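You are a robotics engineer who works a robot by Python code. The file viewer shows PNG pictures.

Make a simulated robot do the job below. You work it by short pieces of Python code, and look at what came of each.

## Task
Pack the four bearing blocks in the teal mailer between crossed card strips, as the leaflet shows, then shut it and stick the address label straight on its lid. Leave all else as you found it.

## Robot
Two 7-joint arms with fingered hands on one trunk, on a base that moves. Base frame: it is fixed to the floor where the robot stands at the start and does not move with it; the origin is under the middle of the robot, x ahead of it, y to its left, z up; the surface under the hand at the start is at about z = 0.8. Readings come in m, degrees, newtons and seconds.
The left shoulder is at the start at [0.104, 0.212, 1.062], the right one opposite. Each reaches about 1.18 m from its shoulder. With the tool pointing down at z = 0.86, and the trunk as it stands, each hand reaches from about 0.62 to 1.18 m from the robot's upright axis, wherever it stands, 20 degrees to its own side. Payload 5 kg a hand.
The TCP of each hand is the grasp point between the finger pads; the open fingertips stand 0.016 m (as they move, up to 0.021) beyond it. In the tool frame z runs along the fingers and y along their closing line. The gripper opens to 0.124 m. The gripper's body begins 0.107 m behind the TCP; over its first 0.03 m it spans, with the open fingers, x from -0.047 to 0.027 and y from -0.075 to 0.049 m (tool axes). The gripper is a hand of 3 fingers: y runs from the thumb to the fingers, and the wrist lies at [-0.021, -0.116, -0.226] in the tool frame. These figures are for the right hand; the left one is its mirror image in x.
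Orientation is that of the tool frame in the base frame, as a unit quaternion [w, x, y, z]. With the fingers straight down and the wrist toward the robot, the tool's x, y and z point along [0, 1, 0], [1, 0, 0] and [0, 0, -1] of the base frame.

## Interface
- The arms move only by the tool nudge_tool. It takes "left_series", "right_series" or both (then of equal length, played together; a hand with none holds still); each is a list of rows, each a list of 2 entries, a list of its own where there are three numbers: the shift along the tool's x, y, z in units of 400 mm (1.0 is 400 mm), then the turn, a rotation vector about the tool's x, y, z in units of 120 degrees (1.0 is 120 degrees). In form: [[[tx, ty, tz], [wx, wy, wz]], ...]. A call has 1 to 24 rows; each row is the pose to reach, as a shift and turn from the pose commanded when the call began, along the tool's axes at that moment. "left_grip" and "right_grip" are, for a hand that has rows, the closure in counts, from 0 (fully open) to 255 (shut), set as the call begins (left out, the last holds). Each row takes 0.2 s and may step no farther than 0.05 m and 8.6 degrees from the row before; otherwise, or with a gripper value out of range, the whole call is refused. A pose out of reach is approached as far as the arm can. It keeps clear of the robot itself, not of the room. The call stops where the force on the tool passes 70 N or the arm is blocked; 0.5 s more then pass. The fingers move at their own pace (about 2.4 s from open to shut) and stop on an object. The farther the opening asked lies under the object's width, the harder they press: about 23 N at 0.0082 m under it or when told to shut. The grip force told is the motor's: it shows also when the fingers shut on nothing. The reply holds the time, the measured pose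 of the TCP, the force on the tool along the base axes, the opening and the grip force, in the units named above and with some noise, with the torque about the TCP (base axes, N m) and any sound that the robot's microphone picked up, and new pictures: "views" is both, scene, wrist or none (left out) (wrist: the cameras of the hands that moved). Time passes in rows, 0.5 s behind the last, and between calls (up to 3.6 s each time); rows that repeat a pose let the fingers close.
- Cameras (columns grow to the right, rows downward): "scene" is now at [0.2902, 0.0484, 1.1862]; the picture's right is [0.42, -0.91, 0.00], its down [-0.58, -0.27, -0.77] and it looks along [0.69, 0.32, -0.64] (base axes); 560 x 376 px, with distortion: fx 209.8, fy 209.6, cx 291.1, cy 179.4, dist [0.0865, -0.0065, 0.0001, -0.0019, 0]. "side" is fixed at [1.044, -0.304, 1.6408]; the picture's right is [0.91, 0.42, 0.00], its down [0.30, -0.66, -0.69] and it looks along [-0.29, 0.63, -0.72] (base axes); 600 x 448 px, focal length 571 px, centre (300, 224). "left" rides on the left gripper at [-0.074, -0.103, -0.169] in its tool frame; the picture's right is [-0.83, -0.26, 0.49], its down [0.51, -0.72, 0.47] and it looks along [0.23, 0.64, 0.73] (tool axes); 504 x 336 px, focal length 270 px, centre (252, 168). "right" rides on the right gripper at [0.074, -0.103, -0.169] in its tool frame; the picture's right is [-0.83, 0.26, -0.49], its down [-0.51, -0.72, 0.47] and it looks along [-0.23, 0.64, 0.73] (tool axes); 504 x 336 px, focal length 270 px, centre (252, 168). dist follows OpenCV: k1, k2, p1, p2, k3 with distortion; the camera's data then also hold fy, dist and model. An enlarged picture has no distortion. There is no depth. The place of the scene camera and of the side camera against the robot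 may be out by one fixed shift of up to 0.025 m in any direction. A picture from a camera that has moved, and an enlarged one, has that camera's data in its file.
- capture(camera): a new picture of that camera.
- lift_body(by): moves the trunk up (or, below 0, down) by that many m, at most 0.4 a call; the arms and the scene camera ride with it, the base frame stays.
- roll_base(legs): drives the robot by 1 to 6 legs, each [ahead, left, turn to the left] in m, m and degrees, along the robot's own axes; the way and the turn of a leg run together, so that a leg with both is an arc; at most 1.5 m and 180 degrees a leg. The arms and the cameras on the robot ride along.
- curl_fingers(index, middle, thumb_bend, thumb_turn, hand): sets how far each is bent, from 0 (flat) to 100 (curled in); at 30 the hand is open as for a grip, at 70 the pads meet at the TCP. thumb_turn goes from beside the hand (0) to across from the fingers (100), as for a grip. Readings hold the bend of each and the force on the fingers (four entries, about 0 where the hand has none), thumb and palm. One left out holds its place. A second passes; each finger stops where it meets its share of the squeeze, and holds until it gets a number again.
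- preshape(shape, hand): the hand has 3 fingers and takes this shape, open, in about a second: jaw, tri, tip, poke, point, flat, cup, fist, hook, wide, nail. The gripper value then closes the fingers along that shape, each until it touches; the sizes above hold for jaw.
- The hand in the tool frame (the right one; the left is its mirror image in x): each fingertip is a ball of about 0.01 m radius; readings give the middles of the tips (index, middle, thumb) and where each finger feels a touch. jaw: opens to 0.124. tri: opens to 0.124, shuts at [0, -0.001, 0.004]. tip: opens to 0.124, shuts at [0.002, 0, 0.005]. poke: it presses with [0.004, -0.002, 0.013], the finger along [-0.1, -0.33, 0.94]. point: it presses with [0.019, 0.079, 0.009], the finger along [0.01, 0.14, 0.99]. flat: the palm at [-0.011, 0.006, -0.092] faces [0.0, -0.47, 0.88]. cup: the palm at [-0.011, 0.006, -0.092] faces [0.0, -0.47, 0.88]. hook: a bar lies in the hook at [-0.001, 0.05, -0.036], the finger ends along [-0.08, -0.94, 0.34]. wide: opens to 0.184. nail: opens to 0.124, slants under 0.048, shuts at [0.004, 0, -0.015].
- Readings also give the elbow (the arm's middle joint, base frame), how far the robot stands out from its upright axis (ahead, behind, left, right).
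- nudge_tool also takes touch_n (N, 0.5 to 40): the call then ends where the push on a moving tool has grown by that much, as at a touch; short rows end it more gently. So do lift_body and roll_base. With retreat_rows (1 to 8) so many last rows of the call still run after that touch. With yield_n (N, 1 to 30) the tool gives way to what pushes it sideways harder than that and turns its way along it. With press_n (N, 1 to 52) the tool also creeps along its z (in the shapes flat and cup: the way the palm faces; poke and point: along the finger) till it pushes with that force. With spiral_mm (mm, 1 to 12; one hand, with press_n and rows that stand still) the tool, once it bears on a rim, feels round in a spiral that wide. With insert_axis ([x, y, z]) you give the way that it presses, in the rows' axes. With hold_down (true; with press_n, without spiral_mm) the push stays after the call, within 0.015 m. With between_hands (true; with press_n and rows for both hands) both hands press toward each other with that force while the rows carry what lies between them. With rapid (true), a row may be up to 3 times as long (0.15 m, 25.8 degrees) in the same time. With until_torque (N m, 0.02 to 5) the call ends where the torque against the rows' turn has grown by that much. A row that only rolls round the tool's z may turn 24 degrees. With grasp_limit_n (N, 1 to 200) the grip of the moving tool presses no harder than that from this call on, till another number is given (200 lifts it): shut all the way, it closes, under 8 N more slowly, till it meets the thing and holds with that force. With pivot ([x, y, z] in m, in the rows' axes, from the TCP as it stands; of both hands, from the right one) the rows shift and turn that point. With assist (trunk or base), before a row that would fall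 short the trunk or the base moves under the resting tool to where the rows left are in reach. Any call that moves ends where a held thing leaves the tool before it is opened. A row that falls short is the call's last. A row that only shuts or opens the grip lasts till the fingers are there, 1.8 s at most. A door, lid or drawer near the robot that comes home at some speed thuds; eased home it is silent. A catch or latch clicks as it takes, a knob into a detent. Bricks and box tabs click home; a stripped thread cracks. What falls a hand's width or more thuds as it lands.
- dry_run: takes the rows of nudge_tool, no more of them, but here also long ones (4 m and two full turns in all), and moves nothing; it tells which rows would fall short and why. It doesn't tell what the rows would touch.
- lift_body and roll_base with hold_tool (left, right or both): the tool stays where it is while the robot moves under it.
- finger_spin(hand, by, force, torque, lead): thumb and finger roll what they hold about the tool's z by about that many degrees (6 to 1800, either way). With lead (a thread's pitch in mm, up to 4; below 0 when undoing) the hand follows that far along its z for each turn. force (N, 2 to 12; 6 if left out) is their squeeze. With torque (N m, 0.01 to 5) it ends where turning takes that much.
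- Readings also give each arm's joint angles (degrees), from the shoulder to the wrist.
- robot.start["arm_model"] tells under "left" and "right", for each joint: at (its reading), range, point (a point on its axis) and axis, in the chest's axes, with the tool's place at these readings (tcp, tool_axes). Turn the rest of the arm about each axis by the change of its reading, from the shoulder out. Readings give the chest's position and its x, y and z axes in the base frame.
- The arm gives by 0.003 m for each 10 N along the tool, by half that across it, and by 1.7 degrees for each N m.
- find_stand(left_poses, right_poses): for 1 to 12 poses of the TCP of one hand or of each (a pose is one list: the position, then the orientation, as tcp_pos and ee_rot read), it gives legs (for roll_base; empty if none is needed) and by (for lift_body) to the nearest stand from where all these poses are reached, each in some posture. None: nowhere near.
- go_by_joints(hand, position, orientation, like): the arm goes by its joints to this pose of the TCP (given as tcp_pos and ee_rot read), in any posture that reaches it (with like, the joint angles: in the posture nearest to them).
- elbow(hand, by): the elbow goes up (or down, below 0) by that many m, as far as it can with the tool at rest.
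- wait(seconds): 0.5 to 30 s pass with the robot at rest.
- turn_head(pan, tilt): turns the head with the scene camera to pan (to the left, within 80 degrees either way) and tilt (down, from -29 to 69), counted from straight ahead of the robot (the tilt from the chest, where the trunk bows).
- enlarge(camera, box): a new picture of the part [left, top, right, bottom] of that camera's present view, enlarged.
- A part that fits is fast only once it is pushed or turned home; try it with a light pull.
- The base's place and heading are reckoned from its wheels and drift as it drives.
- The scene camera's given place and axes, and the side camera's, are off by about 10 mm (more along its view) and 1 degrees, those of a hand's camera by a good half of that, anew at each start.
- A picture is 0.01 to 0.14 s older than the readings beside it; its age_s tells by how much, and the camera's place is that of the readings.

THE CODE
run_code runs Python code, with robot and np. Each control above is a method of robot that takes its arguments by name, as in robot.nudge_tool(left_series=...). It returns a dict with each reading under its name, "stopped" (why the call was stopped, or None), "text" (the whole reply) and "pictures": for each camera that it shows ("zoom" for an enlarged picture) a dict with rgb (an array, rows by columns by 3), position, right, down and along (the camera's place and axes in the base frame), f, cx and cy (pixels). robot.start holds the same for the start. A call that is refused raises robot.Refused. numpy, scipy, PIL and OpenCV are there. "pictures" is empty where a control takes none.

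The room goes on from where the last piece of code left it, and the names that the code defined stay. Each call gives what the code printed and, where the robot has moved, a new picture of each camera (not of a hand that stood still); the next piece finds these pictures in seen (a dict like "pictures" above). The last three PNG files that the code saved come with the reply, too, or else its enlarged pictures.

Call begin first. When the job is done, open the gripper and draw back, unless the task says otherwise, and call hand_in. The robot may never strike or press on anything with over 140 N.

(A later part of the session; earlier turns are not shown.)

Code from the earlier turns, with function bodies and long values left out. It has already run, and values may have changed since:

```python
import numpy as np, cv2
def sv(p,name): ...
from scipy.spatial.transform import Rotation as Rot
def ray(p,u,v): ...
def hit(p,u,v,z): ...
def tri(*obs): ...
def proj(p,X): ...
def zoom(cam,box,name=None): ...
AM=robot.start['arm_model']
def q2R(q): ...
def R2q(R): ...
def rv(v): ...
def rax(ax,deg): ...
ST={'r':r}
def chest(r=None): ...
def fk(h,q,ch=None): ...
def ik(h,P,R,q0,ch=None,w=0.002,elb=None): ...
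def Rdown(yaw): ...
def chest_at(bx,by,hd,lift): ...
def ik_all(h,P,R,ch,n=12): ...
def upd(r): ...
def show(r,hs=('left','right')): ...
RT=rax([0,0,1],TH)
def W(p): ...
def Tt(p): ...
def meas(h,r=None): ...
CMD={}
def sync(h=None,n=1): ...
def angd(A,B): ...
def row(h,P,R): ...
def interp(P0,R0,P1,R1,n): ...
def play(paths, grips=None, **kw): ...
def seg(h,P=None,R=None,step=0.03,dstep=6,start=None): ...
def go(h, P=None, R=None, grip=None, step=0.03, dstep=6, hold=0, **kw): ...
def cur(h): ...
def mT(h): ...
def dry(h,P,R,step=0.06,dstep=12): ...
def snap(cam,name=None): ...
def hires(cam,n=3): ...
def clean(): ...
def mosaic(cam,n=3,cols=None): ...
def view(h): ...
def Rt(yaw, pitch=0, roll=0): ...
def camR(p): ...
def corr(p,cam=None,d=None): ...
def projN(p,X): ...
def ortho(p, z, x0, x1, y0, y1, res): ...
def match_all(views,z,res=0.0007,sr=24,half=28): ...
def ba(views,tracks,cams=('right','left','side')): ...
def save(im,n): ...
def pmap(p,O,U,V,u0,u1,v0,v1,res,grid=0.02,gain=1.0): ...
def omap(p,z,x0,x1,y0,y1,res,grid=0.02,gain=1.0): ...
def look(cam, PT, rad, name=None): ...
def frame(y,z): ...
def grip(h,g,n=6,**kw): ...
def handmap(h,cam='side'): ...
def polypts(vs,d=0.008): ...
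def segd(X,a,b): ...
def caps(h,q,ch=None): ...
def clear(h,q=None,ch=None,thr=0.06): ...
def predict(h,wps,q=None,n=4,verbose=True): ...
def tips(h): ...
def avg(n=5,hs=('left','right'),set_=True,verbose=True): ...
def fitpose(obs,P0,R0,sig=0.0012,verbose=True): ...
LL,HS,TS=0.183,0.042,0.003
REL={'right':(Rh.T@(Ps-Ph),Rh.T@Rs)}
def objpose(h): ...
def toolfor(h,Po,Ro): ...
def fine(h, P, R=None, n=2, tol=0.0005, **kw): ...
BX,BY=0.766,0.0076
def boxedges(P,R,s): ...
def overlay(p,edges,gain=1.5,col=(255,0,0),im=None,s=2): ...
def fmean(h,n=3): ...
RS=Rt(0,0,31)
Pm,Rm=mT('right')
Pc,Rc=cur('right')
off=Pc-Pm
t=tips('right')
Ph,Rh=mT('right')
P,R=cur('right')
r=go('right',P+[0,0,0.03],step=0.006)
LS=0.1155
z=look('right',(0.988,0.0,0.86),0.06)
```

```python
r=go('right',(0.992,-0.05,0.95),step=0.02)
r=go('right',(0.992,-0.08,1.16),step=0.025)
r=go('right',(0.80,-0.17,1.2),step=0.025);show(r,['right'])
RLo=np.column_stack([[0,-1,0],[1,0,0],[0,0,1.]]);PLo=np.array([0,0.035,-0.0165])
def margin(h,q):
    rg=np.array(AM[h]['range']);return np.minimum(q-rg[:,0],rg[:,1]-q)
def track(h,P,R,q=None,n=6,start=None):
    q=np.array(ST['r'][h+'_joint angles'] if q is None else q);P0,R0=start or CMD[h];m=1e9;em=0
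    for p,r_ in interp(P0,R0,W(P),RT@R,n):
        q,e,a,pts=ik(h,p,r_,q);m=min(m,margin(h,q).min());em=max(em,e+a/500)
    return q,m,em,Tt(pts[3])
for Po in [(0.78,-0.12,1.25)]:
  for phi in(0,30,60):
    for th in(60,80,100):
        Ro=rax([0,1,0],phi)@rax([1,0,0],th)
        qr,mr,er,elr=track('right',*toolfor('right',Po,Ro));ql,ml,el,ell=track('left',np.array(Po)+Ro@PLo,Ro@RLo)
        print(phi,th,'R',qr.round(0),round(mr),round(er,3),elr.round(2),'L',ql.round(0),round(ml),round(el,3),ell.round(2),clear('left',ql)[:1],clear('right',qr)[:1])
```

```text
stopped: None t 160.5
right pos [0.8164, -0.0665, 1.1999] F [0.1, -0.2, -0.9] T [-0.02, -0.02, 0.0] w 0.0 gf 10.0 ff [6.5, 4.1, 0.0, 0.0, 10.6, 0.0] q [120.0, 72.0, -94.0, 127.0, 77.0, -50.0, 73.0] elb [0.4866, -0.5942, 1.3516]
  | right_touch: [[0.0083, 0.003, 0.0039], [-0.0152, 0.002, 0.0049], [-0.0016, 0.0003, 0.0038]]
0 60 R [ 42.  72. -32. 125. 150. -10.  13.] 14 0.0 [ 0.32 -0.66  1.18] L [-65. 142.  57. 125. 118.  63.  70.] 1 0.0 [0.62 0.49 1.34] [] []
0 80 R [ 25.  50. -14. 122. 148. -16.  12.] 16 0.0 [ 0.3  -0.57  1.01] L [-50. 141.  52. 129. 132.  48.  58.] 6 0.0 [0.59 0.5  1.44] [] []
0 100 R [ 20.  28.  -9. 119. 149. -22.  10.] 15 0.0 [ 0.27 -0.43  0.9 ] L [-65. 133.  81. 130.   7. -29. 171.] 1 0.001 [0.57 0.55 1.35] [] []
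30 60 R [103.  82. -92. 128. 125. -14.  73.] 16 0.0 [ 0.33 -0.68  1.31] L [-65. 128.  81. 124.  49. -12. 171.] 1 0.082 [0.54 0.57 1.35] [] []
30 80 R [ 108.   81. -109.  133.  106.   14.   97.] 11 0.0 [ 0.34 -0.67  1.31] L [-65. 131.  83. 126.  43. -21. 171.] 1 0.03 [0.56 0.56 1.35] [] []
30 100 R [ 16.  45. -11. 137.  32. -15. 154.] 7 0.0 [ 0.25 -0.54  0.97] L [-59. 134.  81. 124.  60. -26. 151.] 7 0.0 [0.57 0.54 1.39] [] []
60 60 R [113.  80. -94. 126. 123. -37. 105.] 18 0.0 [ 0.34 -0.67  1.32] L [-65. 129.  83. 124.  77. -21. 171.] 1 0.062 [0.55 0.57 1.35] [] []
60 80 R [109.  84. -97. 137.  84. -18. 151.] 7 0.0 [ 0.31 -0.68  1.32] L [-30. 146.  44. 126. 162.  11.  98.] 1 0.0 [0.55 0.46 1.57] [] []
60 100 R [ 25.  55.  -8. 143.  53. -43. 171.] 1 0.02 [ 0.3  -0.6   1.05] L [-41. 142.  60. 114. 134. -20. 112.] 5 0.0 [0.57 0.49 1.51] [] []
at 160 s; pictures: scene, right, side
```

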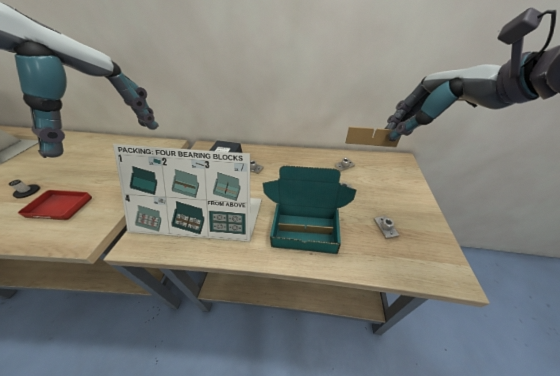

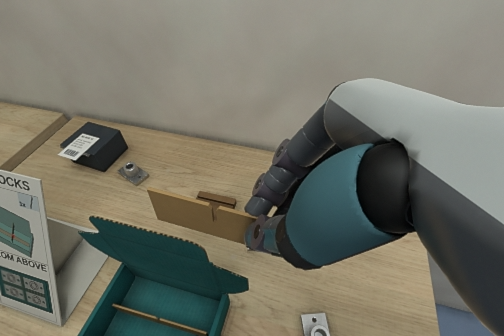

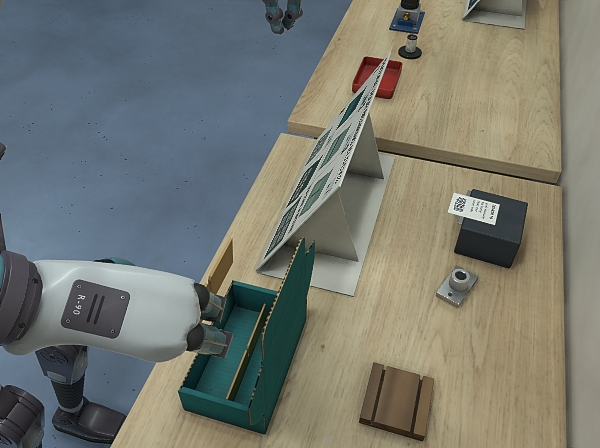

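```python
ql0,e,a,pts=ik('left',*CMD['left'],np.array([100,85,-65,130,90,-79,25.]));print(ql0,e,a,Tt(pts[3]))
for Po in [(0.93,-0.05,1.24)]:
  for phi in(-30,0,30,60,80):
    for th in(55,75,95):
        Ro=rax([0,1,0],phi)@rax([1,0,0],th)
        qr,mr,er,elr=track('right',*toolfor('right',Po,Ro),n=8);ql,ml,el,ell=track('left',np.array(Po)+Ro@PLo,Ro@RLo,q=ql0,n=8)
        print(phi,th,'R',qr.round(0),round(mr),round(er,3),elr.round(2),'L',ql.round(0),round(ml),round(el,3),ell.round(2),clear('left',ql)[:1],clear('right',qr)[:1])
```

```text
[105.257   84.5291 -60.5948 130.0177  94.7856 -85.6834  26.2432] 7.825433289070562e-07 0.000325589973814747 [0.2963 0.6893 1.3327]
-30 55 R [ 53.  40. -28.  99. 133. -25. -10.] 18 0.0 [ 0.47 -0.5   1.02] L [ 52.  15. -26.  87. 163. -41. -31.] 1 0.0 [0.5  0.33 0.95] [(-0.044, 'fore2', 'leaf')] []
-30 75 R [ 50.  26. -21.  88. 149. -40. -23.] 15 0.0 [ 0.48 -0.41  0.97] L [ 53.  23. -29.  98. 140. -26. -16.] 17 0.0 [0.5  0.39 0.97] [(0.009, 'fore2', 'leaf')] []
-30 95 R [ 51.  16. -19.  77. 161. -54. -27.] 3 0.0 [ 0.5  -0.33  0.95] L [ 78.  45. -64. 108.  82.   4.  51.] 16 0.0 [0.54 0.53 1.15] [] [(0.051, 'fore', 'lid')]
0 55 R [ 76.  58. -61. 106. 124. -12.  38.] 19 0.0 [ 0.47 -0.59  1.18] L [ 49.  23. -31. 103. 138. -10.  16.] 19 0.0 [0.47 0.38 0.95] [(0.017, 'fore2', 'leaf')] []
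0 75 R [ 50.  42. -33. 103. 135. -17.  22.] 19 0.0 [ 0.45 -0.51  1.02] L [ 77.  45. -65. 107. 109.   5.  59.] 18 0.0 [0.54 0.53 1.14] [] []
0 95 R [ 40.  22. -18.  99. 141. -23.  12.] 19 0.0 [ 0.42 -0.38  0.91] L [ 78.  43. -55. 109.  64. -23.  94.] 17 0.0 [0.55 0.52 1.14] [] []
30 55 R [101.  61. -86. 108. 117. -21.  80.] 20 0.0 [ 0.49 -0.61  1.29] L [ 51.  26. -31. 114.  36. -28. 142.] 19 0.0 [0.48 0.41 0.96] [] []
30 75 R [ 104.   62. -101.  113.  106.    7.  100.] 19 0.0 [ 0.49 -0.61  1.29] L [ 74.  42. -52. 110.  59. -27. 132.] 19 0.0 [0.54 0.52 1.12] [] []
30 95 R [ 44.  41. -31. 117.  37. -15. 149.] 19 0.0 [ 0.41 -0.5   0.99] L [ 90.  43. -65. 104.  85. -36. 107.] 19 0.0 [0.58 0.52 1.22] [] []
60 55 R [109.  59. -89. 103. 125. -42. 100.] 21 0.0 [ 0.51 -0.6   1.32] L [ 64.  34. -39. 117.  45. -52. 171.] 1 0.0 [0.53 0.46 1.05] [] []
60 75 R [108.  63. -95. 116.  99. -20. 136.] 20 0.0 [ 0.48 -0.62  1.32] L [ 91.  45. -67. 107.  81. -38. 147.] 20 0.0 [0.57 0.53 1.22] [] []
60 95 R [ 53.  46. -33. 125.  48. -45. 171.] 1 0.0 [ 0.45 -0.54  1.05] L [ 96.  40. -67.  94. 104. -54. 116.] 20 0.0 [0.6  0.5  1.25] [] []
80 55 R [111.  56. -90.  97. 134. -56. 110.] 21 0.0 [ 0.53 -0.58  1.33] L [ 63.  22. -26. 113.  53. -78. 171.] 1 0.0 [0.56 0.38 1.02] [] []
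80 75 R [113.  61. -93. 112. 114. -36. 141.] 20 0.0 [ 0.49 -0.61  1.34] L [ 96.  43. -70. 101.  98. -48. 151.] 20 0.0 [0.59 0.52 1.25] [] []
80 95 R [ 54.  31. -17. 124.  59. -79. 171.] 1 0.0 [ 0.5  -0.44  1.  ] L [ 98.  36. -68.  86. 115. -65. 122.] 21 0.0 [0.62 0.47 1.26] [] []
at 160 s; pictures: none, as the robot has not moved
```

```python
def gj(h,P,R,like):
    r=upd(robot.go_by_joints(hand=h,position=W(P).tolist(),orientation=R2q(RT@R),like=[float(x) for x in like]))
    CMD[h]=(W(P),RT@R)
    if r['stopped'] or np.linalg.norm(meas(h)[0]-CMD[h][0])>0.006: print('GJ',r['stopped']);sync(h)
    return r
r=gj('left',*cur('left'),ql0);show(r,['left'])
Po=np.array((0.92,-0.05,1.24));Ro=rax([0,1,0],70)@rax([1,0,0],70)
Pr,Rr=toolfor('right',Po,Ro);print(dry('right',Pr,Rr))
Rl=Ro@RLo;Pl=Po+Ro@PLo-Rl[:,2]*0.08;print(dry('left',Pl,Rl))
predict('left',[(Pl,Rl)],n=8);predict('right',[(Pr,Rr)],n=8)
```

```text
stopped: None t 168.3
left pos [0.607, 0.4437, 1.2522] F [0.6, 1.5, -2.3] T [0.03, 0.05, -0.01] w 0.1225 gf 0.2 ff [0.0, 0.1, 0.0, 0.0, 0.0, 0.1] q [-67.0, 95.0, 111.0, 130.0, 95.0, -85.0, 26.0] elb [0.2011, 0.723, 1.339]
  | right_touch: [[0.0084, 0.0032, 0.0034], [-0.0162, 0.0005, 0.0039], [-0.0012, 0.0001, 0.0037]]
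every row is in reach
right fingertips at the last pose, as now bent (base frame): [[0.905, 0.039, 1.219], [0.882, 0.041, 1.213], [0.891, 0.038, 1.234]]
every row is in reach
left fingertips at the last pose, as now bent (base frame): [[0.937, 0.175, 1.178], [0.918, 0.164, 1.169], [0.882, 0.167, 1.308]]
[0.92  0.053 1.24 ] err 0.000 0.0 [-64. 123.  80. 113. 100. -24. 150.] elb [0.51 0.6  1.35] []
[ 0.89  -0.08   1.227] err 0.000 0.0 [109.  62. -92. 113. 114. -33. 129.] elb [ 0.48 -0.61  1.32] []
at 168 s; pictures: scene, side
```

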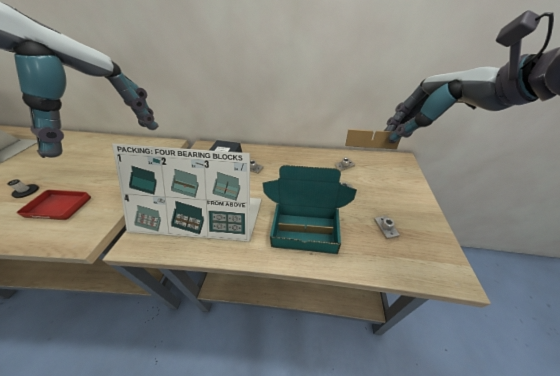

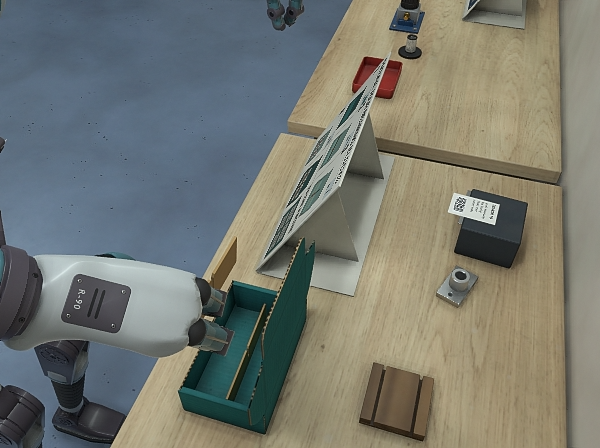

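```python
Pq,Rq=np.array((0.78,0.25,1.3)),Rt(-10,10,-20)
ql1,e,a,pts=ik('left',W(Pq),RT@Rq,np.array([105,60,-70,120,80,-70,50.]));print(ql1,e,a,Tt(pts[3]))
try:
    r=gj('left',Pq,Rq,ql1);show(r,['left'])
except Exception as ex: print(ex)
```

```text
[109.9374  67.2569 -65.2092 114.7983  97.1423 -81.1596  47.3966] 1.2665635046551557e-06 0.000740421764965667 [0.4327 0.644  1.3403]
stopped: None t 178.7
left pos [0.7418, 0.3495, 1.2994] F [0.6, -0.6, 0.3] T [0.01, -0.06, 0.0] w 0.1225 gf 0.0 ff [0.1, 0.1, 0.1, 0.1, 0.0, 0.0] q [107.0, 67.0, -62.0, 115.0, 96.0, -82.0, 47.0] elb [0.3489, 0.6939, 1.332]
  | right_touch: [[0.0094, 0.0026, 0.0045], [-0.0153, 0.0018, 0.0045], [-0.0012, 0.0002, 0.0041]]
at 179 s; pictures: scene, left, side
```

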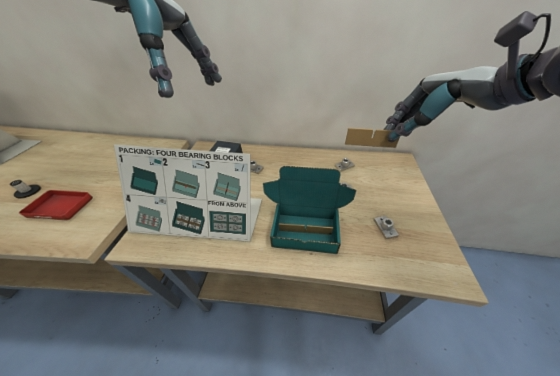

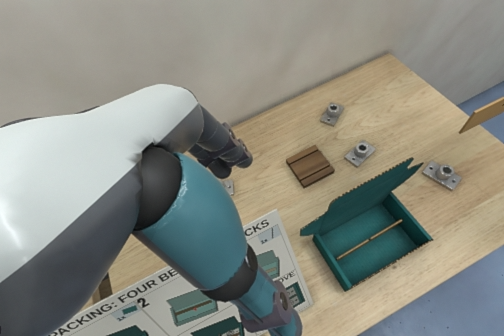

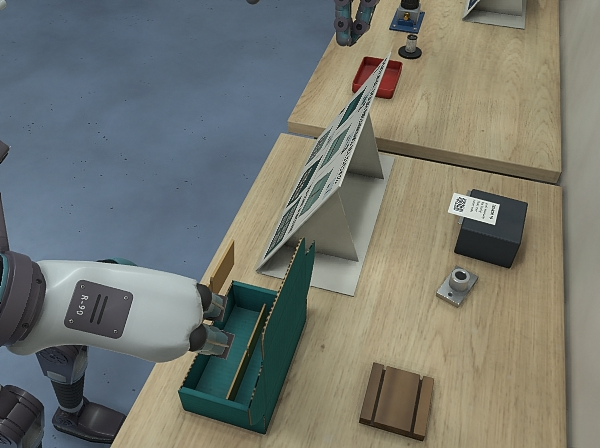

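```python
r=go('right',Pr,Rr,dstep=5);show(r,['right'])
print(dry('left',Pl,Rl));predict('left',[(Pl,Rl)],n=8)
r=go('left',Pl,Rl,grip=190,dstep=5);show(r,['left'])
za=look('left',Po,0.06,'a.png');zb=look('right',Po,0.06,'b.png');zc=look('side',Po,0.06,'c.png')
```

```text
stopped: None t 183.3
right pos [0.8941, 0.0344, 1.2264] F [-0.5, 0.3, 0.1] T [0.01, -0.02, -0.02] w 0.0 gf 9.9 ff [5.8, 3.7, 0.0, 0.0, 9.4, 0.1] q [108.0, 62.0, -92.0, 112.0, 115.0, -33.0, 127.0] elb [0.5535, -0.5475, 1.3254]
  | right_touch: [[0.0096, 0.003, 0.0037], [-0.0163, 0.0014, 0.0048], [-0.001, -0.0006, 0.0039]]
every row is in reach
left fingertips at the last pose, as now bent (base frame): [[0.937, 0.175, 1.178], [0.918, 0.164, 1.169], [0.882, 0.167, 1.308]]
[0.92  0.053 1.24 ] err 0.000 0.0 [ 90.  55. -69. 112.  89. -38. 152.] elb [0.5  0.59 1.25] []
stopped: None t 188.4
left pos [0.9057, 0.1721, 1.2395] F [0.2, 0.5, -0.6] T [0.01, 0.03, -0.02] w 0.0314 gf 0.1 ff [0.0, 0.0, 0.1, 0.0, 0.0, 0.0] q [90.0, 55.0, -69.0, 112.0, 89.0, -38.0, 152.0] elb [0.4272, 0.6496, 1.2455]
  | right_touch: [[0.0085, 0.0029, 0.0045], [-0.0158, 0.0007, 0.0051], [-0.0012, -0.001, 0.0037]]
at 188 s; pictures: scene, right, left, side, a.png, b.png, c.png
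```

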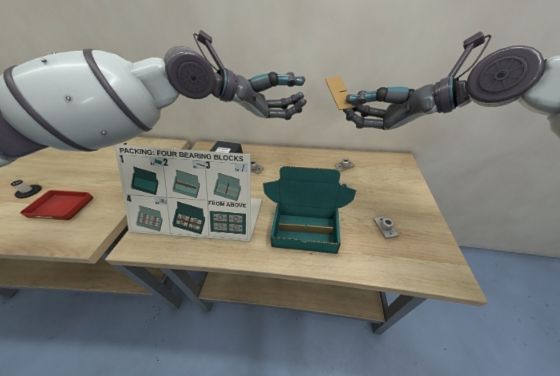

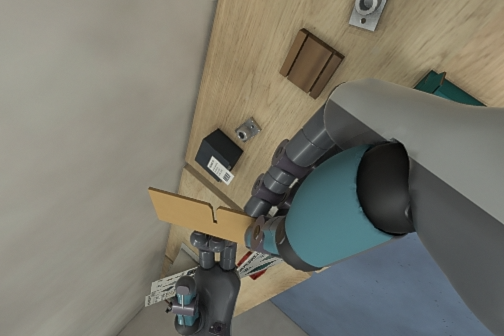

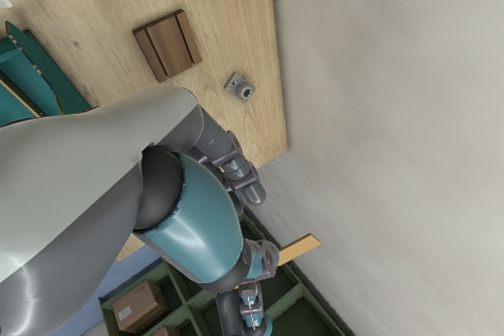

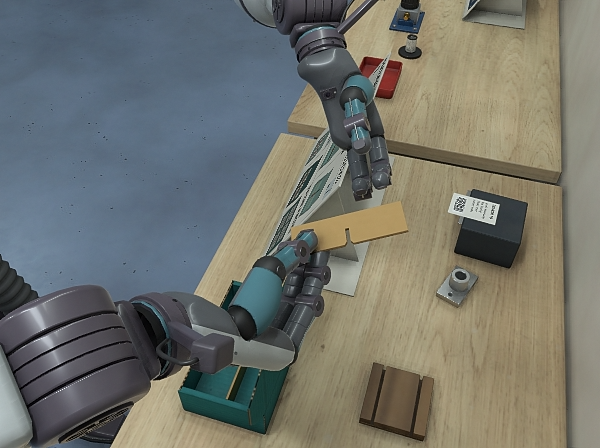

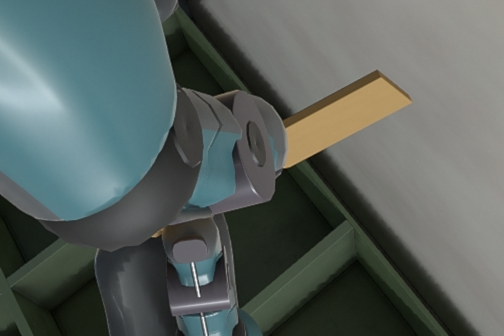

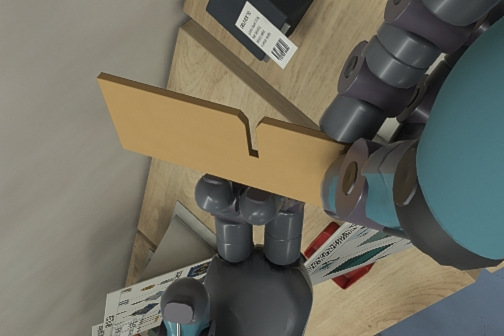

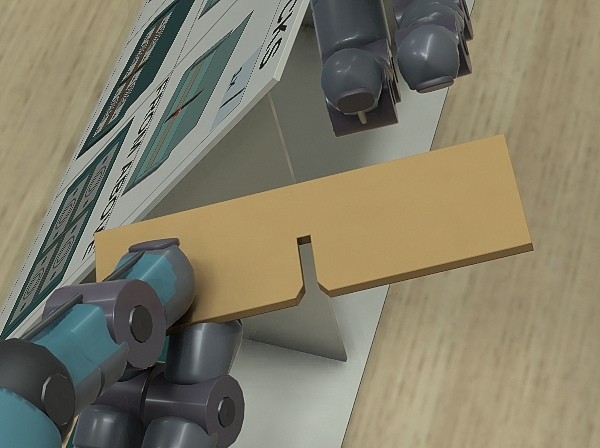

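```python
a,b,c=TS/2,LS/2,HS/2
obs=[(zc,(-a,b,c),(531,243)),(zc,(-a,b,-c),(503,134)),(zc,(-a,-b,-c),(95,233)),(zc,(a,b,c),(533,250)),(zc,(-a,-0.002,-0.001),(297,238)),(zc,(-a,0.002,-0.001),(311,235)),
(zb,(-a,b,c),(97,79)),(zb,(a,b,c),(102,72)),(zb,(-a,b,-c),(123,148)),(zb,(-a,0.002,-0.001),(249,155)),(zb,(-a,-0.002,-0.001),(258,157)),
(za,(-a,b,-c),(380,77)),(za,(a,b,-c),(377,70)),(za,(-a,b,c),(412,100))]
Ps,Rs=fitpose(obs,*objpose('right'));print(objpose('right')[0])
Ph,Rh=mT('right');REL['right']=(Rh.T@(Ps-Ph),Rh.T@Rs)
Rl=Rs@RLo;Pg=Ps+Rs@PLo
r=go('left',Pg-Rl[:,2]*0.03,Rl,step=0.015);show(r,['left'])
r=go('left',Pg,Rl,step=0.006,touch_n=3);print(fine('left',Pg,Rl));show(ST['r'])
Ps,Rs=objpose('right');print((tips('left')-Ps)@Rs,(tips('right')-Ps)@Rs)
zc=look('side',Po,0.06,'c.png');zb=look('scene',Po,0.06,'b.png')
```

```text
P [ 0.923  -0.0526  1.2364] rot deg [4.32 3.31 0.86] +- [0.38 0.27 0.26] cam off ['left', 'right', 'side'] [ 0.5 -0.3  1.   0.2  0.4 -0.4 -0.6 -0.  -0.6] res [ 0.3  0.1  0.1 -1.1  0.4  1.3  0.2  0.9 -0.7 -0.4 -0.3 -0.9  0.2 -1.3  0.  -0.2  0.   0.3 -0.8  0.2  0.5  1.1  0.5 -0.  -0.6 -1.1 -0.1  1.1]
[ 0.9204 -0.0527  1.2394]
stopped: None t 190.3
left pos [0.9307, 0.125, 1.2438] F [-0.3, -0.5, 0.3] T [0.0, -0.01, 0.03] w 0.0314 gf 0.1 ff [0.1, 0.0, 0.1, 0.1, 0.0, 0.0] q [96.0, 48.0, -72.0, 109.0, 84.0, -45.0, 160.0] elb [0.4772, 0.6188, 1.2606]
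  | right_touch: [[0.0096, 0.0031, 0.0028], [-0.0154, 0.0002, 0.0047], [-0.0009, -0.001, 0.0048]]
[-0.0017  0.0008 -0.0003]
stopped: None t 193.6
left pos [0.9422, 0.0991, 1.2459] F [0.3, -0.5, 0.2] T [0.01, -0.02, -0.02] w 0.0314 gf 0.1 ff [0.0, 0.0, 0.0, 0.0, 0.0, 0.0] q [96.0, 45.0, -72.0, 108.0, 82.0, -46.0, 162.0] elb [0.4996, 0.6002, 1.2602]
right pos [0.8938, 0.0342, 1.2266] F [0.4, 0.3, 0.5] T [-0.04, 0.03, 0.01] w 0.0 gf 10.3 ff [5.8, 3.7, 0.0, 0.0, 9.3, 0.1] q [108.0, 62.0, -91.0, 112.0, 115.0, -33.0, 128.0] elb [0.5535, -0.5474, 1.3244]
  | right_touch: [[0.0088, 0.0029, 0.0043], [-0.0162, 0.0011, 0.0052], [-0.0021, -0.0013, 0.0035]]
[[ 0.0262  0.0416 -0.0127]
 [ 0.0255  0.0182 -0.0136]
 [-0.0272  0.0333 -0.013 ]] [[ 0.0072 -0.0316  0.0184]
 [ 0.008  -0.052   0.0053]
 [-0.0112 -0.04    0.0124]]
at 194 s; pictures: scene, left, side, c.png, b.png
```

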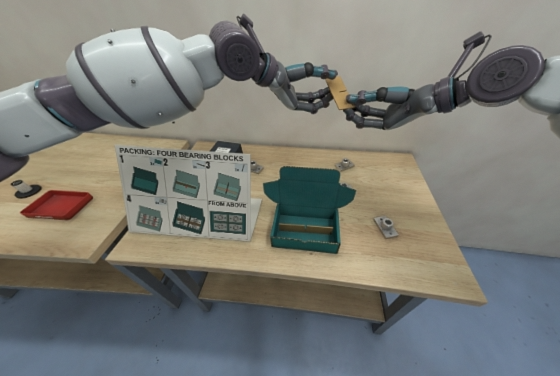

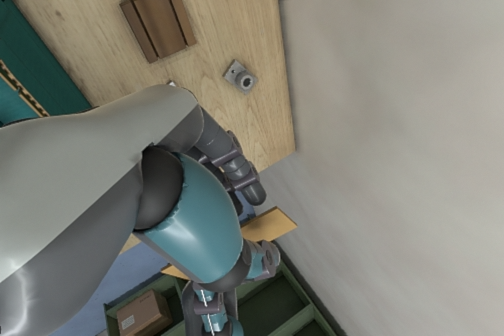

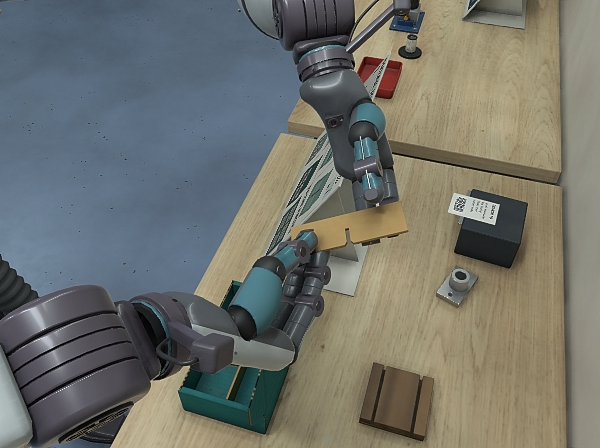

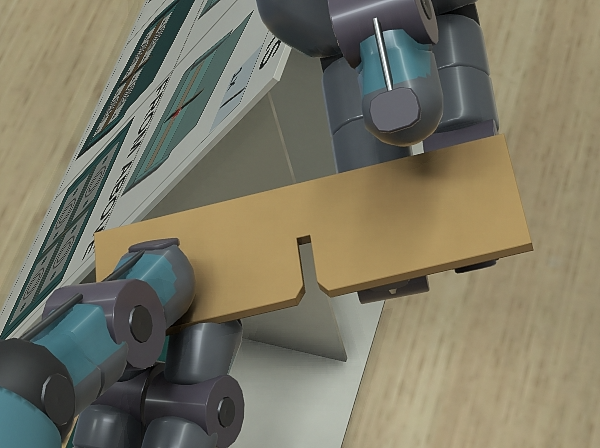

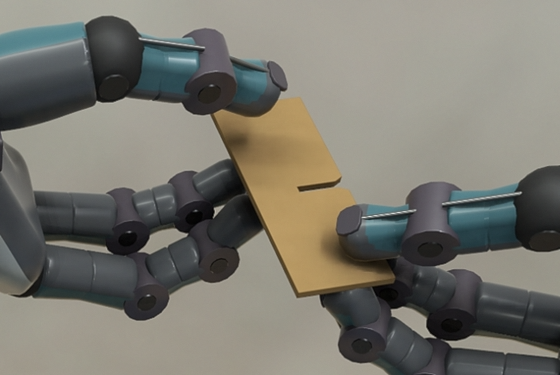

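```python
r=go('left',cur('left')[0]+Rs@np.array([0.0003,0.002,0.001]),hold=1);print((tips('left')-Ps)@Rs)
r=grip('left',255,n=8,grasp_limit_n=12);show(r);print((tips('left')-Ps)@Rs)
ff=r['left_finger forces']
if min(ff[0],ff[1])>1.5 and ff[4]>5:
    r=grip('right',190,n=6);show(r)
    P,R=cur('right');r=go('right',P-R[:,2]*0.07,step=0.012);show(r)
    Ph,Rh=mT('left');REL['left']=(Rh.T@(Ps-Ph),Rh.T@Rs)
    E=boxedges(*objpose('left'),(TS,LS,HS))
    zc=look('side',Po,0.06,'c.png');zb=look('right',Po,0.06,'b.png');za=look('left',Po,0.06,'a.png')
```

```text
[[ 0.0264  0.0444 -0.0122]
 [ 0.0257  0.021  -0.0131]
 [-0.0269  0.0362 -0.0124]]
stopped: None t 197.2
left pos [0.9448, 0.0999, 1.2465] F [-0.7, -0.2, 0.3] T [-0.03, 0.01, 0.05] w 0.0001 gf 12.1 ff [8.7, 2.1, 0.0, 0.1, 10.8, 0.0] q [96.0, 45.0, -72.0, 107.0, 82.0, -46.0, 162.0] elb [0.5016, 0.5984, 1.2581]
right pos [0.8939, 0.0342, 1.2266] F [0.0, 0.7, -0.7] T [0.02, -0.01, 0.03] w 0.0 gf 10.0 ff [5.1, 5.2, 0.1, 0.0, 10.2, 0.0] q [108.0, 62.0, -91.0, 112.0, 115.0, -33.0, 128.0] elb [0.5535, -0.5474, 1.3244]
  | left_touch: [[-0.0086, -0.0008, 0.0052], [0.0149, -0.001, 0.0037], [0.0008, -0.0044, 0.0037]]
  | right_touch: [[0.0092, 0.0029, 0.0046], [-0.0145, 0.0012, 0.0042], [-0.0003, -0.0005, 0.004]]
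[[ 0.0061  0.0445 -0.0125]
 [ 0.0084  0.0212 -0.013 ]
 [-0.0121  0.0371 -0.0141]]
stopped: None t 199.8
left pos [0.9447, 0.0999, 1.2465] F [0.0, 0.0, -0.1] T [0.0, -0.02, -0.02] w 0.0001 gf 12.0 ff [8.4, 3.3, 0.0, 0.0, 11.4, 0.1] q [96.0, 45.0, -72.0, 107.0, 82.0, -46.0, 162.0] elb [0.5016, 0.5984, 1.2581]
right pos [0.8939, 0.0343, 1.2266] F [0.6, 0.5, 0.3] T [0.01, 0.01, -0.01] w 0.0296 gf 0.0 ff [0.1, 0.0, 0.0, 0.1, 0.0, 0.0] q [108.0, 62.0, -91.0, 112.0, 115.0, -33.0, 128.0] elb [0.5535, -0.5474, 1.3244]
  | left_touch: [[-0.0078, -0.0014, 0.0048], [0.016, 0.0008, 0.0039], [-0.0002, -0.0044, 0.0038]]
stopped: None t 201.4
left pos [0.9445, 0.0998, 1.2465] F [-0.2, 0.4, -0.7] T [0.04, -0.03, -0.03] w 0.0001 gf 12.3 ff [8.3, 3.2, 0.0, 0.0, 11.4, 0.0] q [96.0, 45.0, -72.0, 107.0, 82.0, -46.0, 162.0] elb [0.5016, 0.5984, 1.2581]
right pos [0.8902, -0.0352, 1.2219] F [-0.6, -0.5, 0.2] T [-0.01, 0.01, 0.05] w 0.0296 gf 0.1 ff [0.0, 0.1, 0.0, 0.0, 0.0, 0.0] q [105.0, 69.0, -89.0, 112.0, 122.0, -37.0, 117.0] elb [0.5109, -0.58, 1.3166]
  | left_touch: [[-0.008, -0.0007, 0.0048], [0.016, 0.0005, 0.0045], [-0.0003, -0.0044, 0.0037]]
at 201 s; pictures: scene, right, left, side, c.png, b.png, a.png
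```

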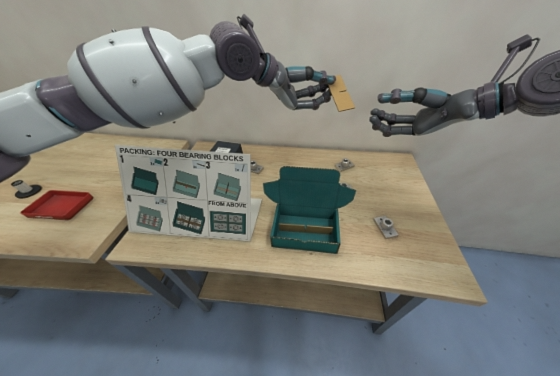

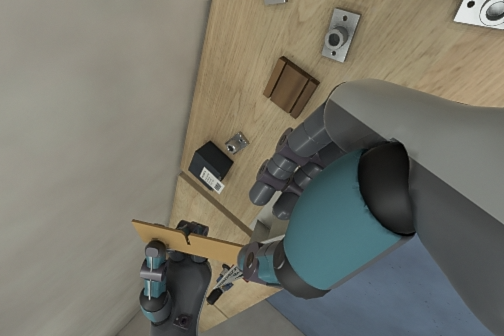

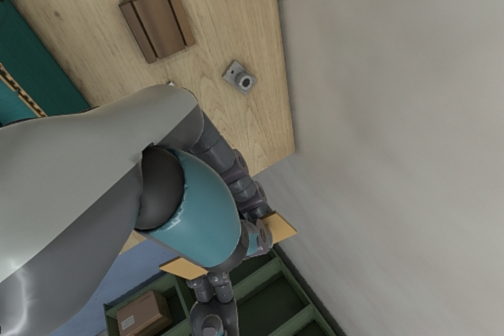

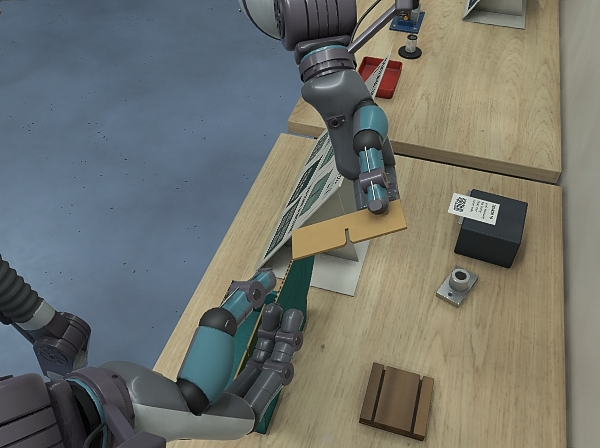

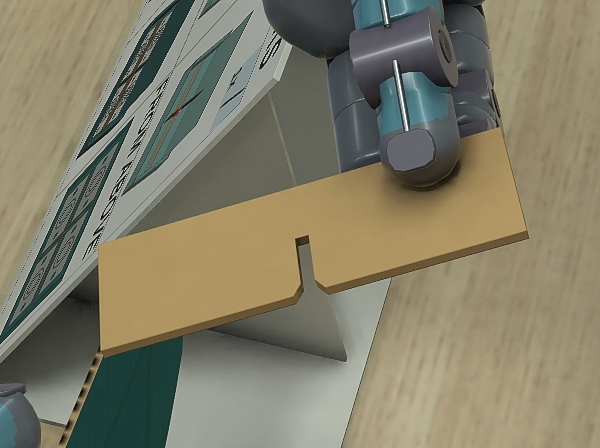

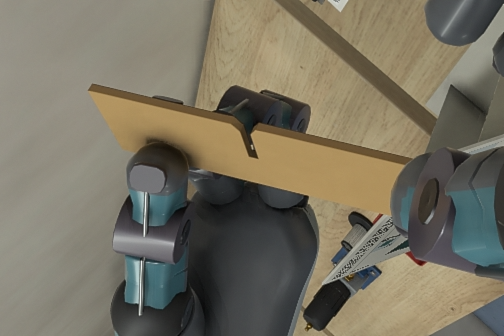

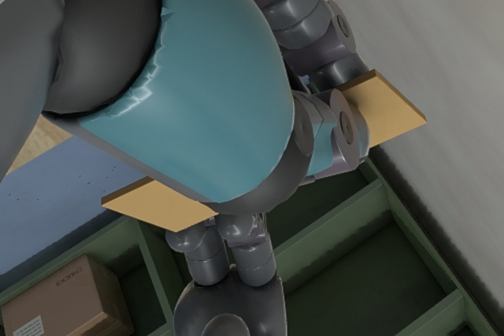

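```python
obs=[(zc,(-a,b,c),(527,231)),(zc,(a,b,c),(529,238)),(zc,(-a,b,-c),(500,127)),(zc,(-a,-b,-c),(98,245)),(zc,(-a,-b,c),(101,351)),(zc,(a,-b,c),(105,358)),(zc,(-a,-0.002,-0.001),(295,238)),(zc,(-a,0.002,-0.001),(309,235)),
(zb,(-a,b,c),(87,91)),(zb,(a,b,c),(92,84)),(zb,(-a,b,-c),(122,148)),(zb,(-a,0.002,-0.001),(250,156)),(zb,(-a,-0.002,-0.001),(258,158)),
(za,(-a,b,-c),(377,75)),(za,(a,b,-c),(373,69)),(za,(-a,b,c),(427,120)),(za,(-a,-b,-c),(102,204)),(za,(a,-b,-c),(103,197)),(za,(-a,-b,c),(176,232))]
Ps,Rs=fitpose(obs,*objpose('left'))
Ph,Rh=mT('left');REL['left']=(Rh.T@(Ps-Ph),Rh.T@Rs);print(REL['left'])
# object axes in the box: x=-Y', y=-X', z=down
RSS=np.column_stack([[0,-1,0],[-1,0,0],[0,0,-1.]])
r=go('right',(0.80,-0.3,1.2),Rt(40,0,10),dstep=5);show(r,['right'])
wps=[toolfor('left',(0.76,0.0,1.18),RSS),toolfor('left',(BX,BY,0.95),RSS),toolfor('left',(BX,BY,0.826),RSS)]
print(wps[-1]);predict('left',wps,n=8)
def camtool(h,C,T,roll,px=(150,168)):
    # tool pose that puts the hand camera at C with table point T at pixel px
    m=1 if h=='right' else -1
    Rc=np.column_stack([[-0.83,0.26*m,-0.49*m],[-0.51*m,-0.72,0.47],[-0.23*m,0.64,0.73]]);U,_,Vt=np.linalg.svd(Rc);Rc=U@Vt
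    dt=Rc@np.array([(px[0]-252)/270,(px[1]-168)/270,1]);dt/=np.linalg.norm(dt)
    dw=np.array(T,float)-C;dw/=np.linalg.norm(dw)
    R=Rot.align_vectors([dw,roll[1]],[dt,roll[0]],weights=[1e4,1])[0].as_matrix()
    return np.array(C)-R@np.array([0.074*m,-0.103,-0.169]),R
for px in((150,168),(100,120),(100,250)):
    Pv,Rv=camtool('right',np.array((0.775,-0.3,1.05)),(BX,BY,0.85),((0,0,1),(0,0,-1)),px);print(Pv,Rv)
```

```text
P [ 0.9233 -0.054   1.2371] rot deg [-2.09 -4.26 -0.94] +- [0.26 0.13 0.15] cam off ['left', 'right', 'side'] [ 1.8  0.3  0.1 -0.7 -0.2 -0.1 -1.2 -0.1 -0. ] res [-0.3 -0.4  0.4  0.8  0.3  0.1  0.2  0.3  0.1  0.   0.1  0.5 -0.5 -0.1 -0.2 -1.2  0.4 -0.9  0.1 -1.1  0.8  0.6 -2.   0.4  0.5  0.9 -1.1  0.3  0.7
 -1.5 -0.1  2.2 -0.1  0.4 -0.7 -0.5  1.1 -0.7]
(array([ 0.036 , -0.0006,  0.0189]), array([[-0.0622, -0.9981, -0.0022],
       [ 0.9958, -0.0619, -0.0678],
       [ 0.0675, -0.0064,  0.9977]]))
stopped: None t 208.1
right pos [0.8338, -0.1956, 1.1981] F [-0.3, 0.2, -0.3] T [-0.01, -0.03, 0.01] w 0.0296 gf 0.1 ff [0.0, 0.0, 0.0, 0.0, 0.0, 0.0] q [105.0, 74.0, -75.0, 111.0, 104.0, -65.0, -0.0] elb [0.4723, -0.6057, 1.3248]
  | left_touch: [[-0.0083, -0.001, 0.0052], [0.0159, 0.0015, 0.0036], [-0.0012, -0.0032, 0.0034]]
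(array([0.73  , 0.006 , 0.8448]), array([[ 0.9981,  0.0619,  0.0064],
       [ 0.0622, -0.9958, -0.0675],
       [ 0.0022,  0.0678, -0.9977]]))
[ 0.724 -0.002  1.199] err 0.000 0.0 [ 93.  42. -60. 119.  98. -73. -12.] elb [0.59 0.51 1.25] []
[0.73  0.006 0.969] err 0.000 0.0 [ 76.  44. -69. 116.  84. -59. -24.] elb [0.53 0.53 1.14] [(0.059, 'palm', 'lid')]
[0.73  0.006 0.845] err 0.000 0.0 [ 68.  43. -73. 109.  79. -52. -31.] elb [0.51 0.51 1.09] [(0.042, 'fore2', 'lid'), (0.042, 'wrist', 'lid'), (0.051, 'palm', 'lid'), (0.057, 'fore2', 'leaf')]
[ 0.8591 -0.1417  0.9381] [[-0.9921  0.1249 -0.0129]
 [ 0.1065  0.8917  0.4399]
 [ 0.0664  0.4351 -0.8979]]
[ 0.8851 -0.1862  0.9101] [[-0.8976  0.4407 -0.0099]
 [ 0.4117  0.8463  0.338 ]
 [ 0.1573  0.2993 -0.9411]]
[ 0.8704 -0.1252  0.9792] [[-0.9637  0.2663 -0.0199]
 [ 0.1817  0.7087  0.6817]
 [ 0.1957  0.6534 -0.7313]]
at 208 s; pictures: scene, right, side
```

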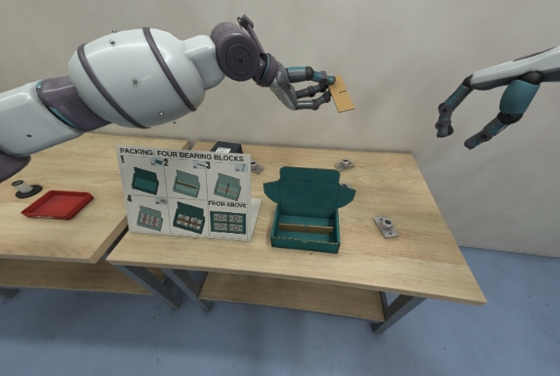

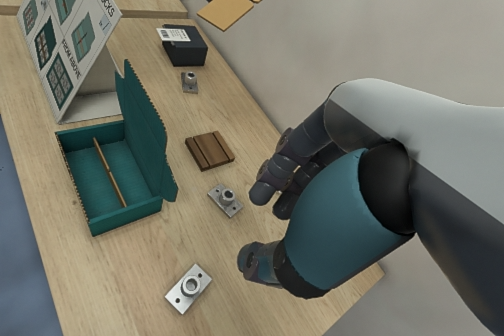

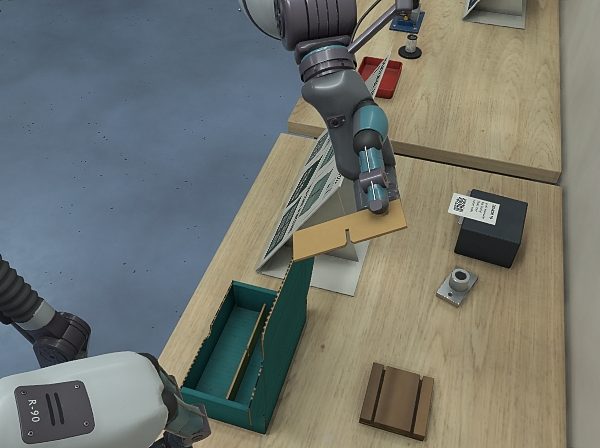

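```python
Rv=Rt(65,5,0);Pv=np.array((0.766,-0.32,1.11))-Rv@np.array([0.074,-0.103,-0.169]);print(Pv)
predict('right',[((Pv[0],Pv[1]-0.03,1.1),Rv),(Pv,Rv)])
r=go('right',(Pv[0],Pv[1]-0.03,1.1),Rv);r=go('right',Pv,Rv,touch_n=5);show(r,['right'])
print(dry('left',*wps[0]))
r=go('left',*wps[0],dstep=5);show(r,['left']);print(clear('left'))
P,R=toolfor('left',(BX-0.01,BY,0.93),RSS)
r=go('left',P,R,step=0.02);show(r,['left']);print(clear('left'),objpose('left'))
LONG=(np.array([0.7662,0.008,0.826]),rax([0,0,1],0.3))
def Eall(): return boxedges(*objpose('left'),(TS,LS,HS))+boxedges(*LONG,(TS,LL,HS))
za=look('right',(BX,BY,0.89),0.08,'a.png');zb=look('left',(BX,BY,0.9),0.07,'b.png');zc=look('side',(BX,BY,0.9),0.08,'c.png')
```

```text
[ 0.8702 -0.2716  0.9327]
[ 0.87  -0.302  1.1  ] err 0.000 0.0 [100.  64. -78.  99. 104. -67. -33.] elb [ 0.47 -0.62  1.3 ] []
[ 0.87  -0.272  0.933] err 0.000 0.0 [ 89.  60. -84.  97.  97. -54. -35.] elb [ 0.48 -0.6   1.24] []
stopped: None t 216.7
right pos [0.8984, -0.1565, 0.9315] F [-0.7, -1.1, -0.1] T [-0.01, -0.01, -0.05] w 0.0296 gf 0.0 ff [0.0, 0.0, 0.0, 0.0, 0.0, 0.0] q [90.0, 60.0, -85.0, 97.0, 98.0, -53.0, -35.0] elb [0.5557, -0.5344, 1.2431]
  | left_touch: [[-0.0088, -0.0017, 0.0051], [0.0161, 0.0004, 0.004], [-0.0017, -0.0046, 0.0035]]
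every row is in reach
left fingertips at the last pose, as now bent (base frame): [[0.71, 0.086, 1.194], [0.735, 0.088, 1.195], [0.716, 0.104, 1.195]]
stopped: None t 224.7
left pos [0.7189, 0.0934, 1.1986] F [0.1, 0.1, 0.4] T [0.0, -0.02, 0.0] w 0.0001 gf 11.7 ff [8.2, 3.2, 0.1, 0.0, 11.2, 0.1] q [95.0, 42.0, -61.0, 118.0, 99.0, -72.0, -13.0] elb [0.5166, 0.5862, 1.2504]
  | left_touch: [[-0.0096, -0.0021, 0.0054], [0.0161, 0.0005, 0.0046], [-0.0012, -0.0037, 0.004]]
[]
stopped: None t 227.8
left pos [0.7125, 0.1001, 0.9477] F [-0.1, 0.5, 0.4] T [-0.01, 0.01, -0.02] w 0.0001 gf 11.9 ff [7.9, 3.1, 0.0, 0.0, 11.0, 0.0] q [76.0, 45.0, -72.0, 117.0, 83.0, -57.0, -24.0] elb [0.4567, 0.5912, 1.1403]
  | left_touch: [[-0.0096, -0.002, 0.0042], [0.017, 0.0002, 0.0031], [-0.001, -0.0048, 0.004]]
[] (array([0.7554, 0.0078, 0.9288]), array([[-0.0028, -1.    , -0.0026],
       [-1.    ,  0.0028,  0.0014],
       [-0.0014,  0.0026, -1.    ]]))
at 228 s; pictures: scene, right, left, side, a.png, b.png, c.png
```

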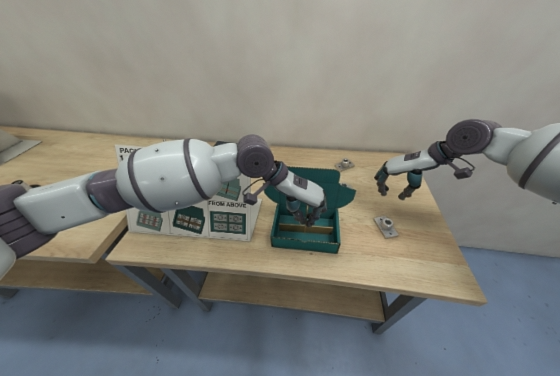

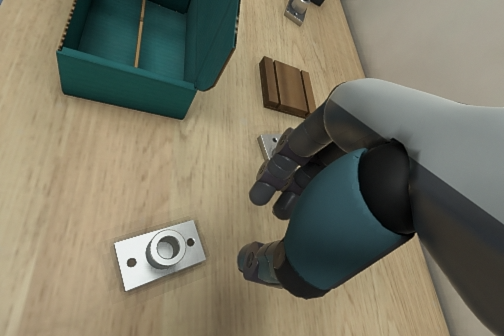

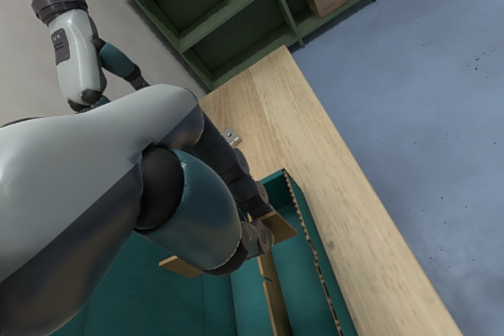

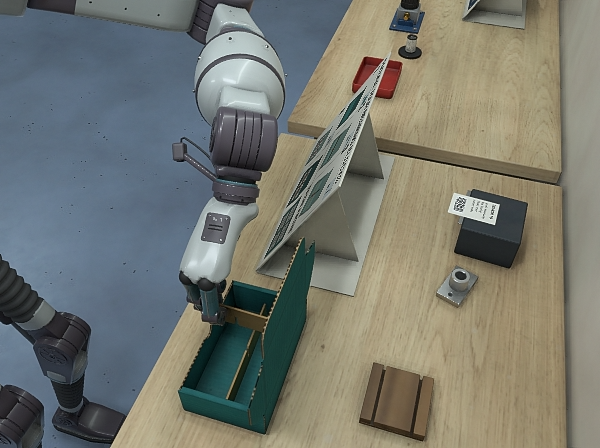

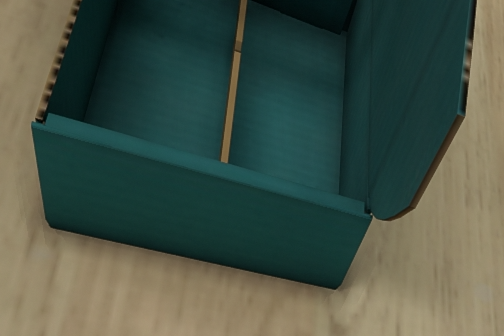

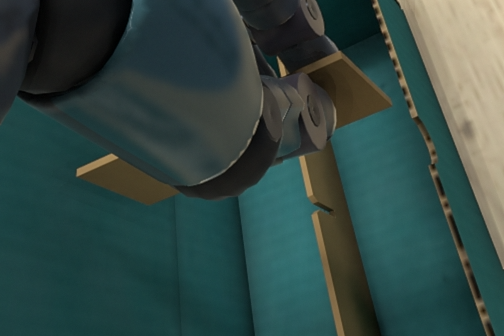

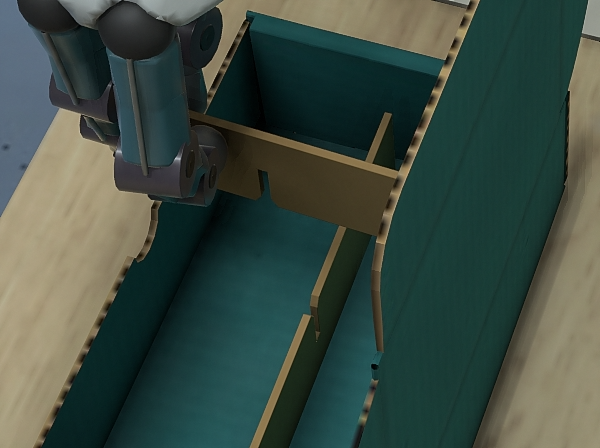

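```python
Rv=Rt(68,-14,0);Pv=np.array((0.766,-0.37,1.11))-Rv@np.array([0.074,-0.103,-0.169]);print(Pv)
r=go('right',Pv,Rv,touch_n=5,step=0.01,dstep=3)
P,R=toolfor('left',(BX-0.001,BY,0.895),RSS)
r=go('left',P,R,step=0.008,touch_n=3);print(objpose('left')[0])
P,R=toolfor('left',(BX,BY,0.876),RSS)
r=go('left',P,R,step=0.005,touch_n=3);print(objpose('left'))
za=look('right',(BX,BY,0.86),0.05,'a.png');zb=look('left',(BX-0.005,BY,0.87),0.06,'b.png');zc=look('side',(BX-0.005,BY,0.86),0.05,'c.png')
```

```text
[ 0.8874 -0.2671  0.9709]
[0.7644 0.0075 0.8943]
(array([0.7657, 0.0083, 0.8745]), array([[-0.0009, -1.    , -0.0047],
       [-1.    ,  0.0009,  0.0015],
       [-0.0015,  0.0047, -1.    ]]))
at 233 s; pictures: scene, right, left, side, a.png, b.png, c.png
```

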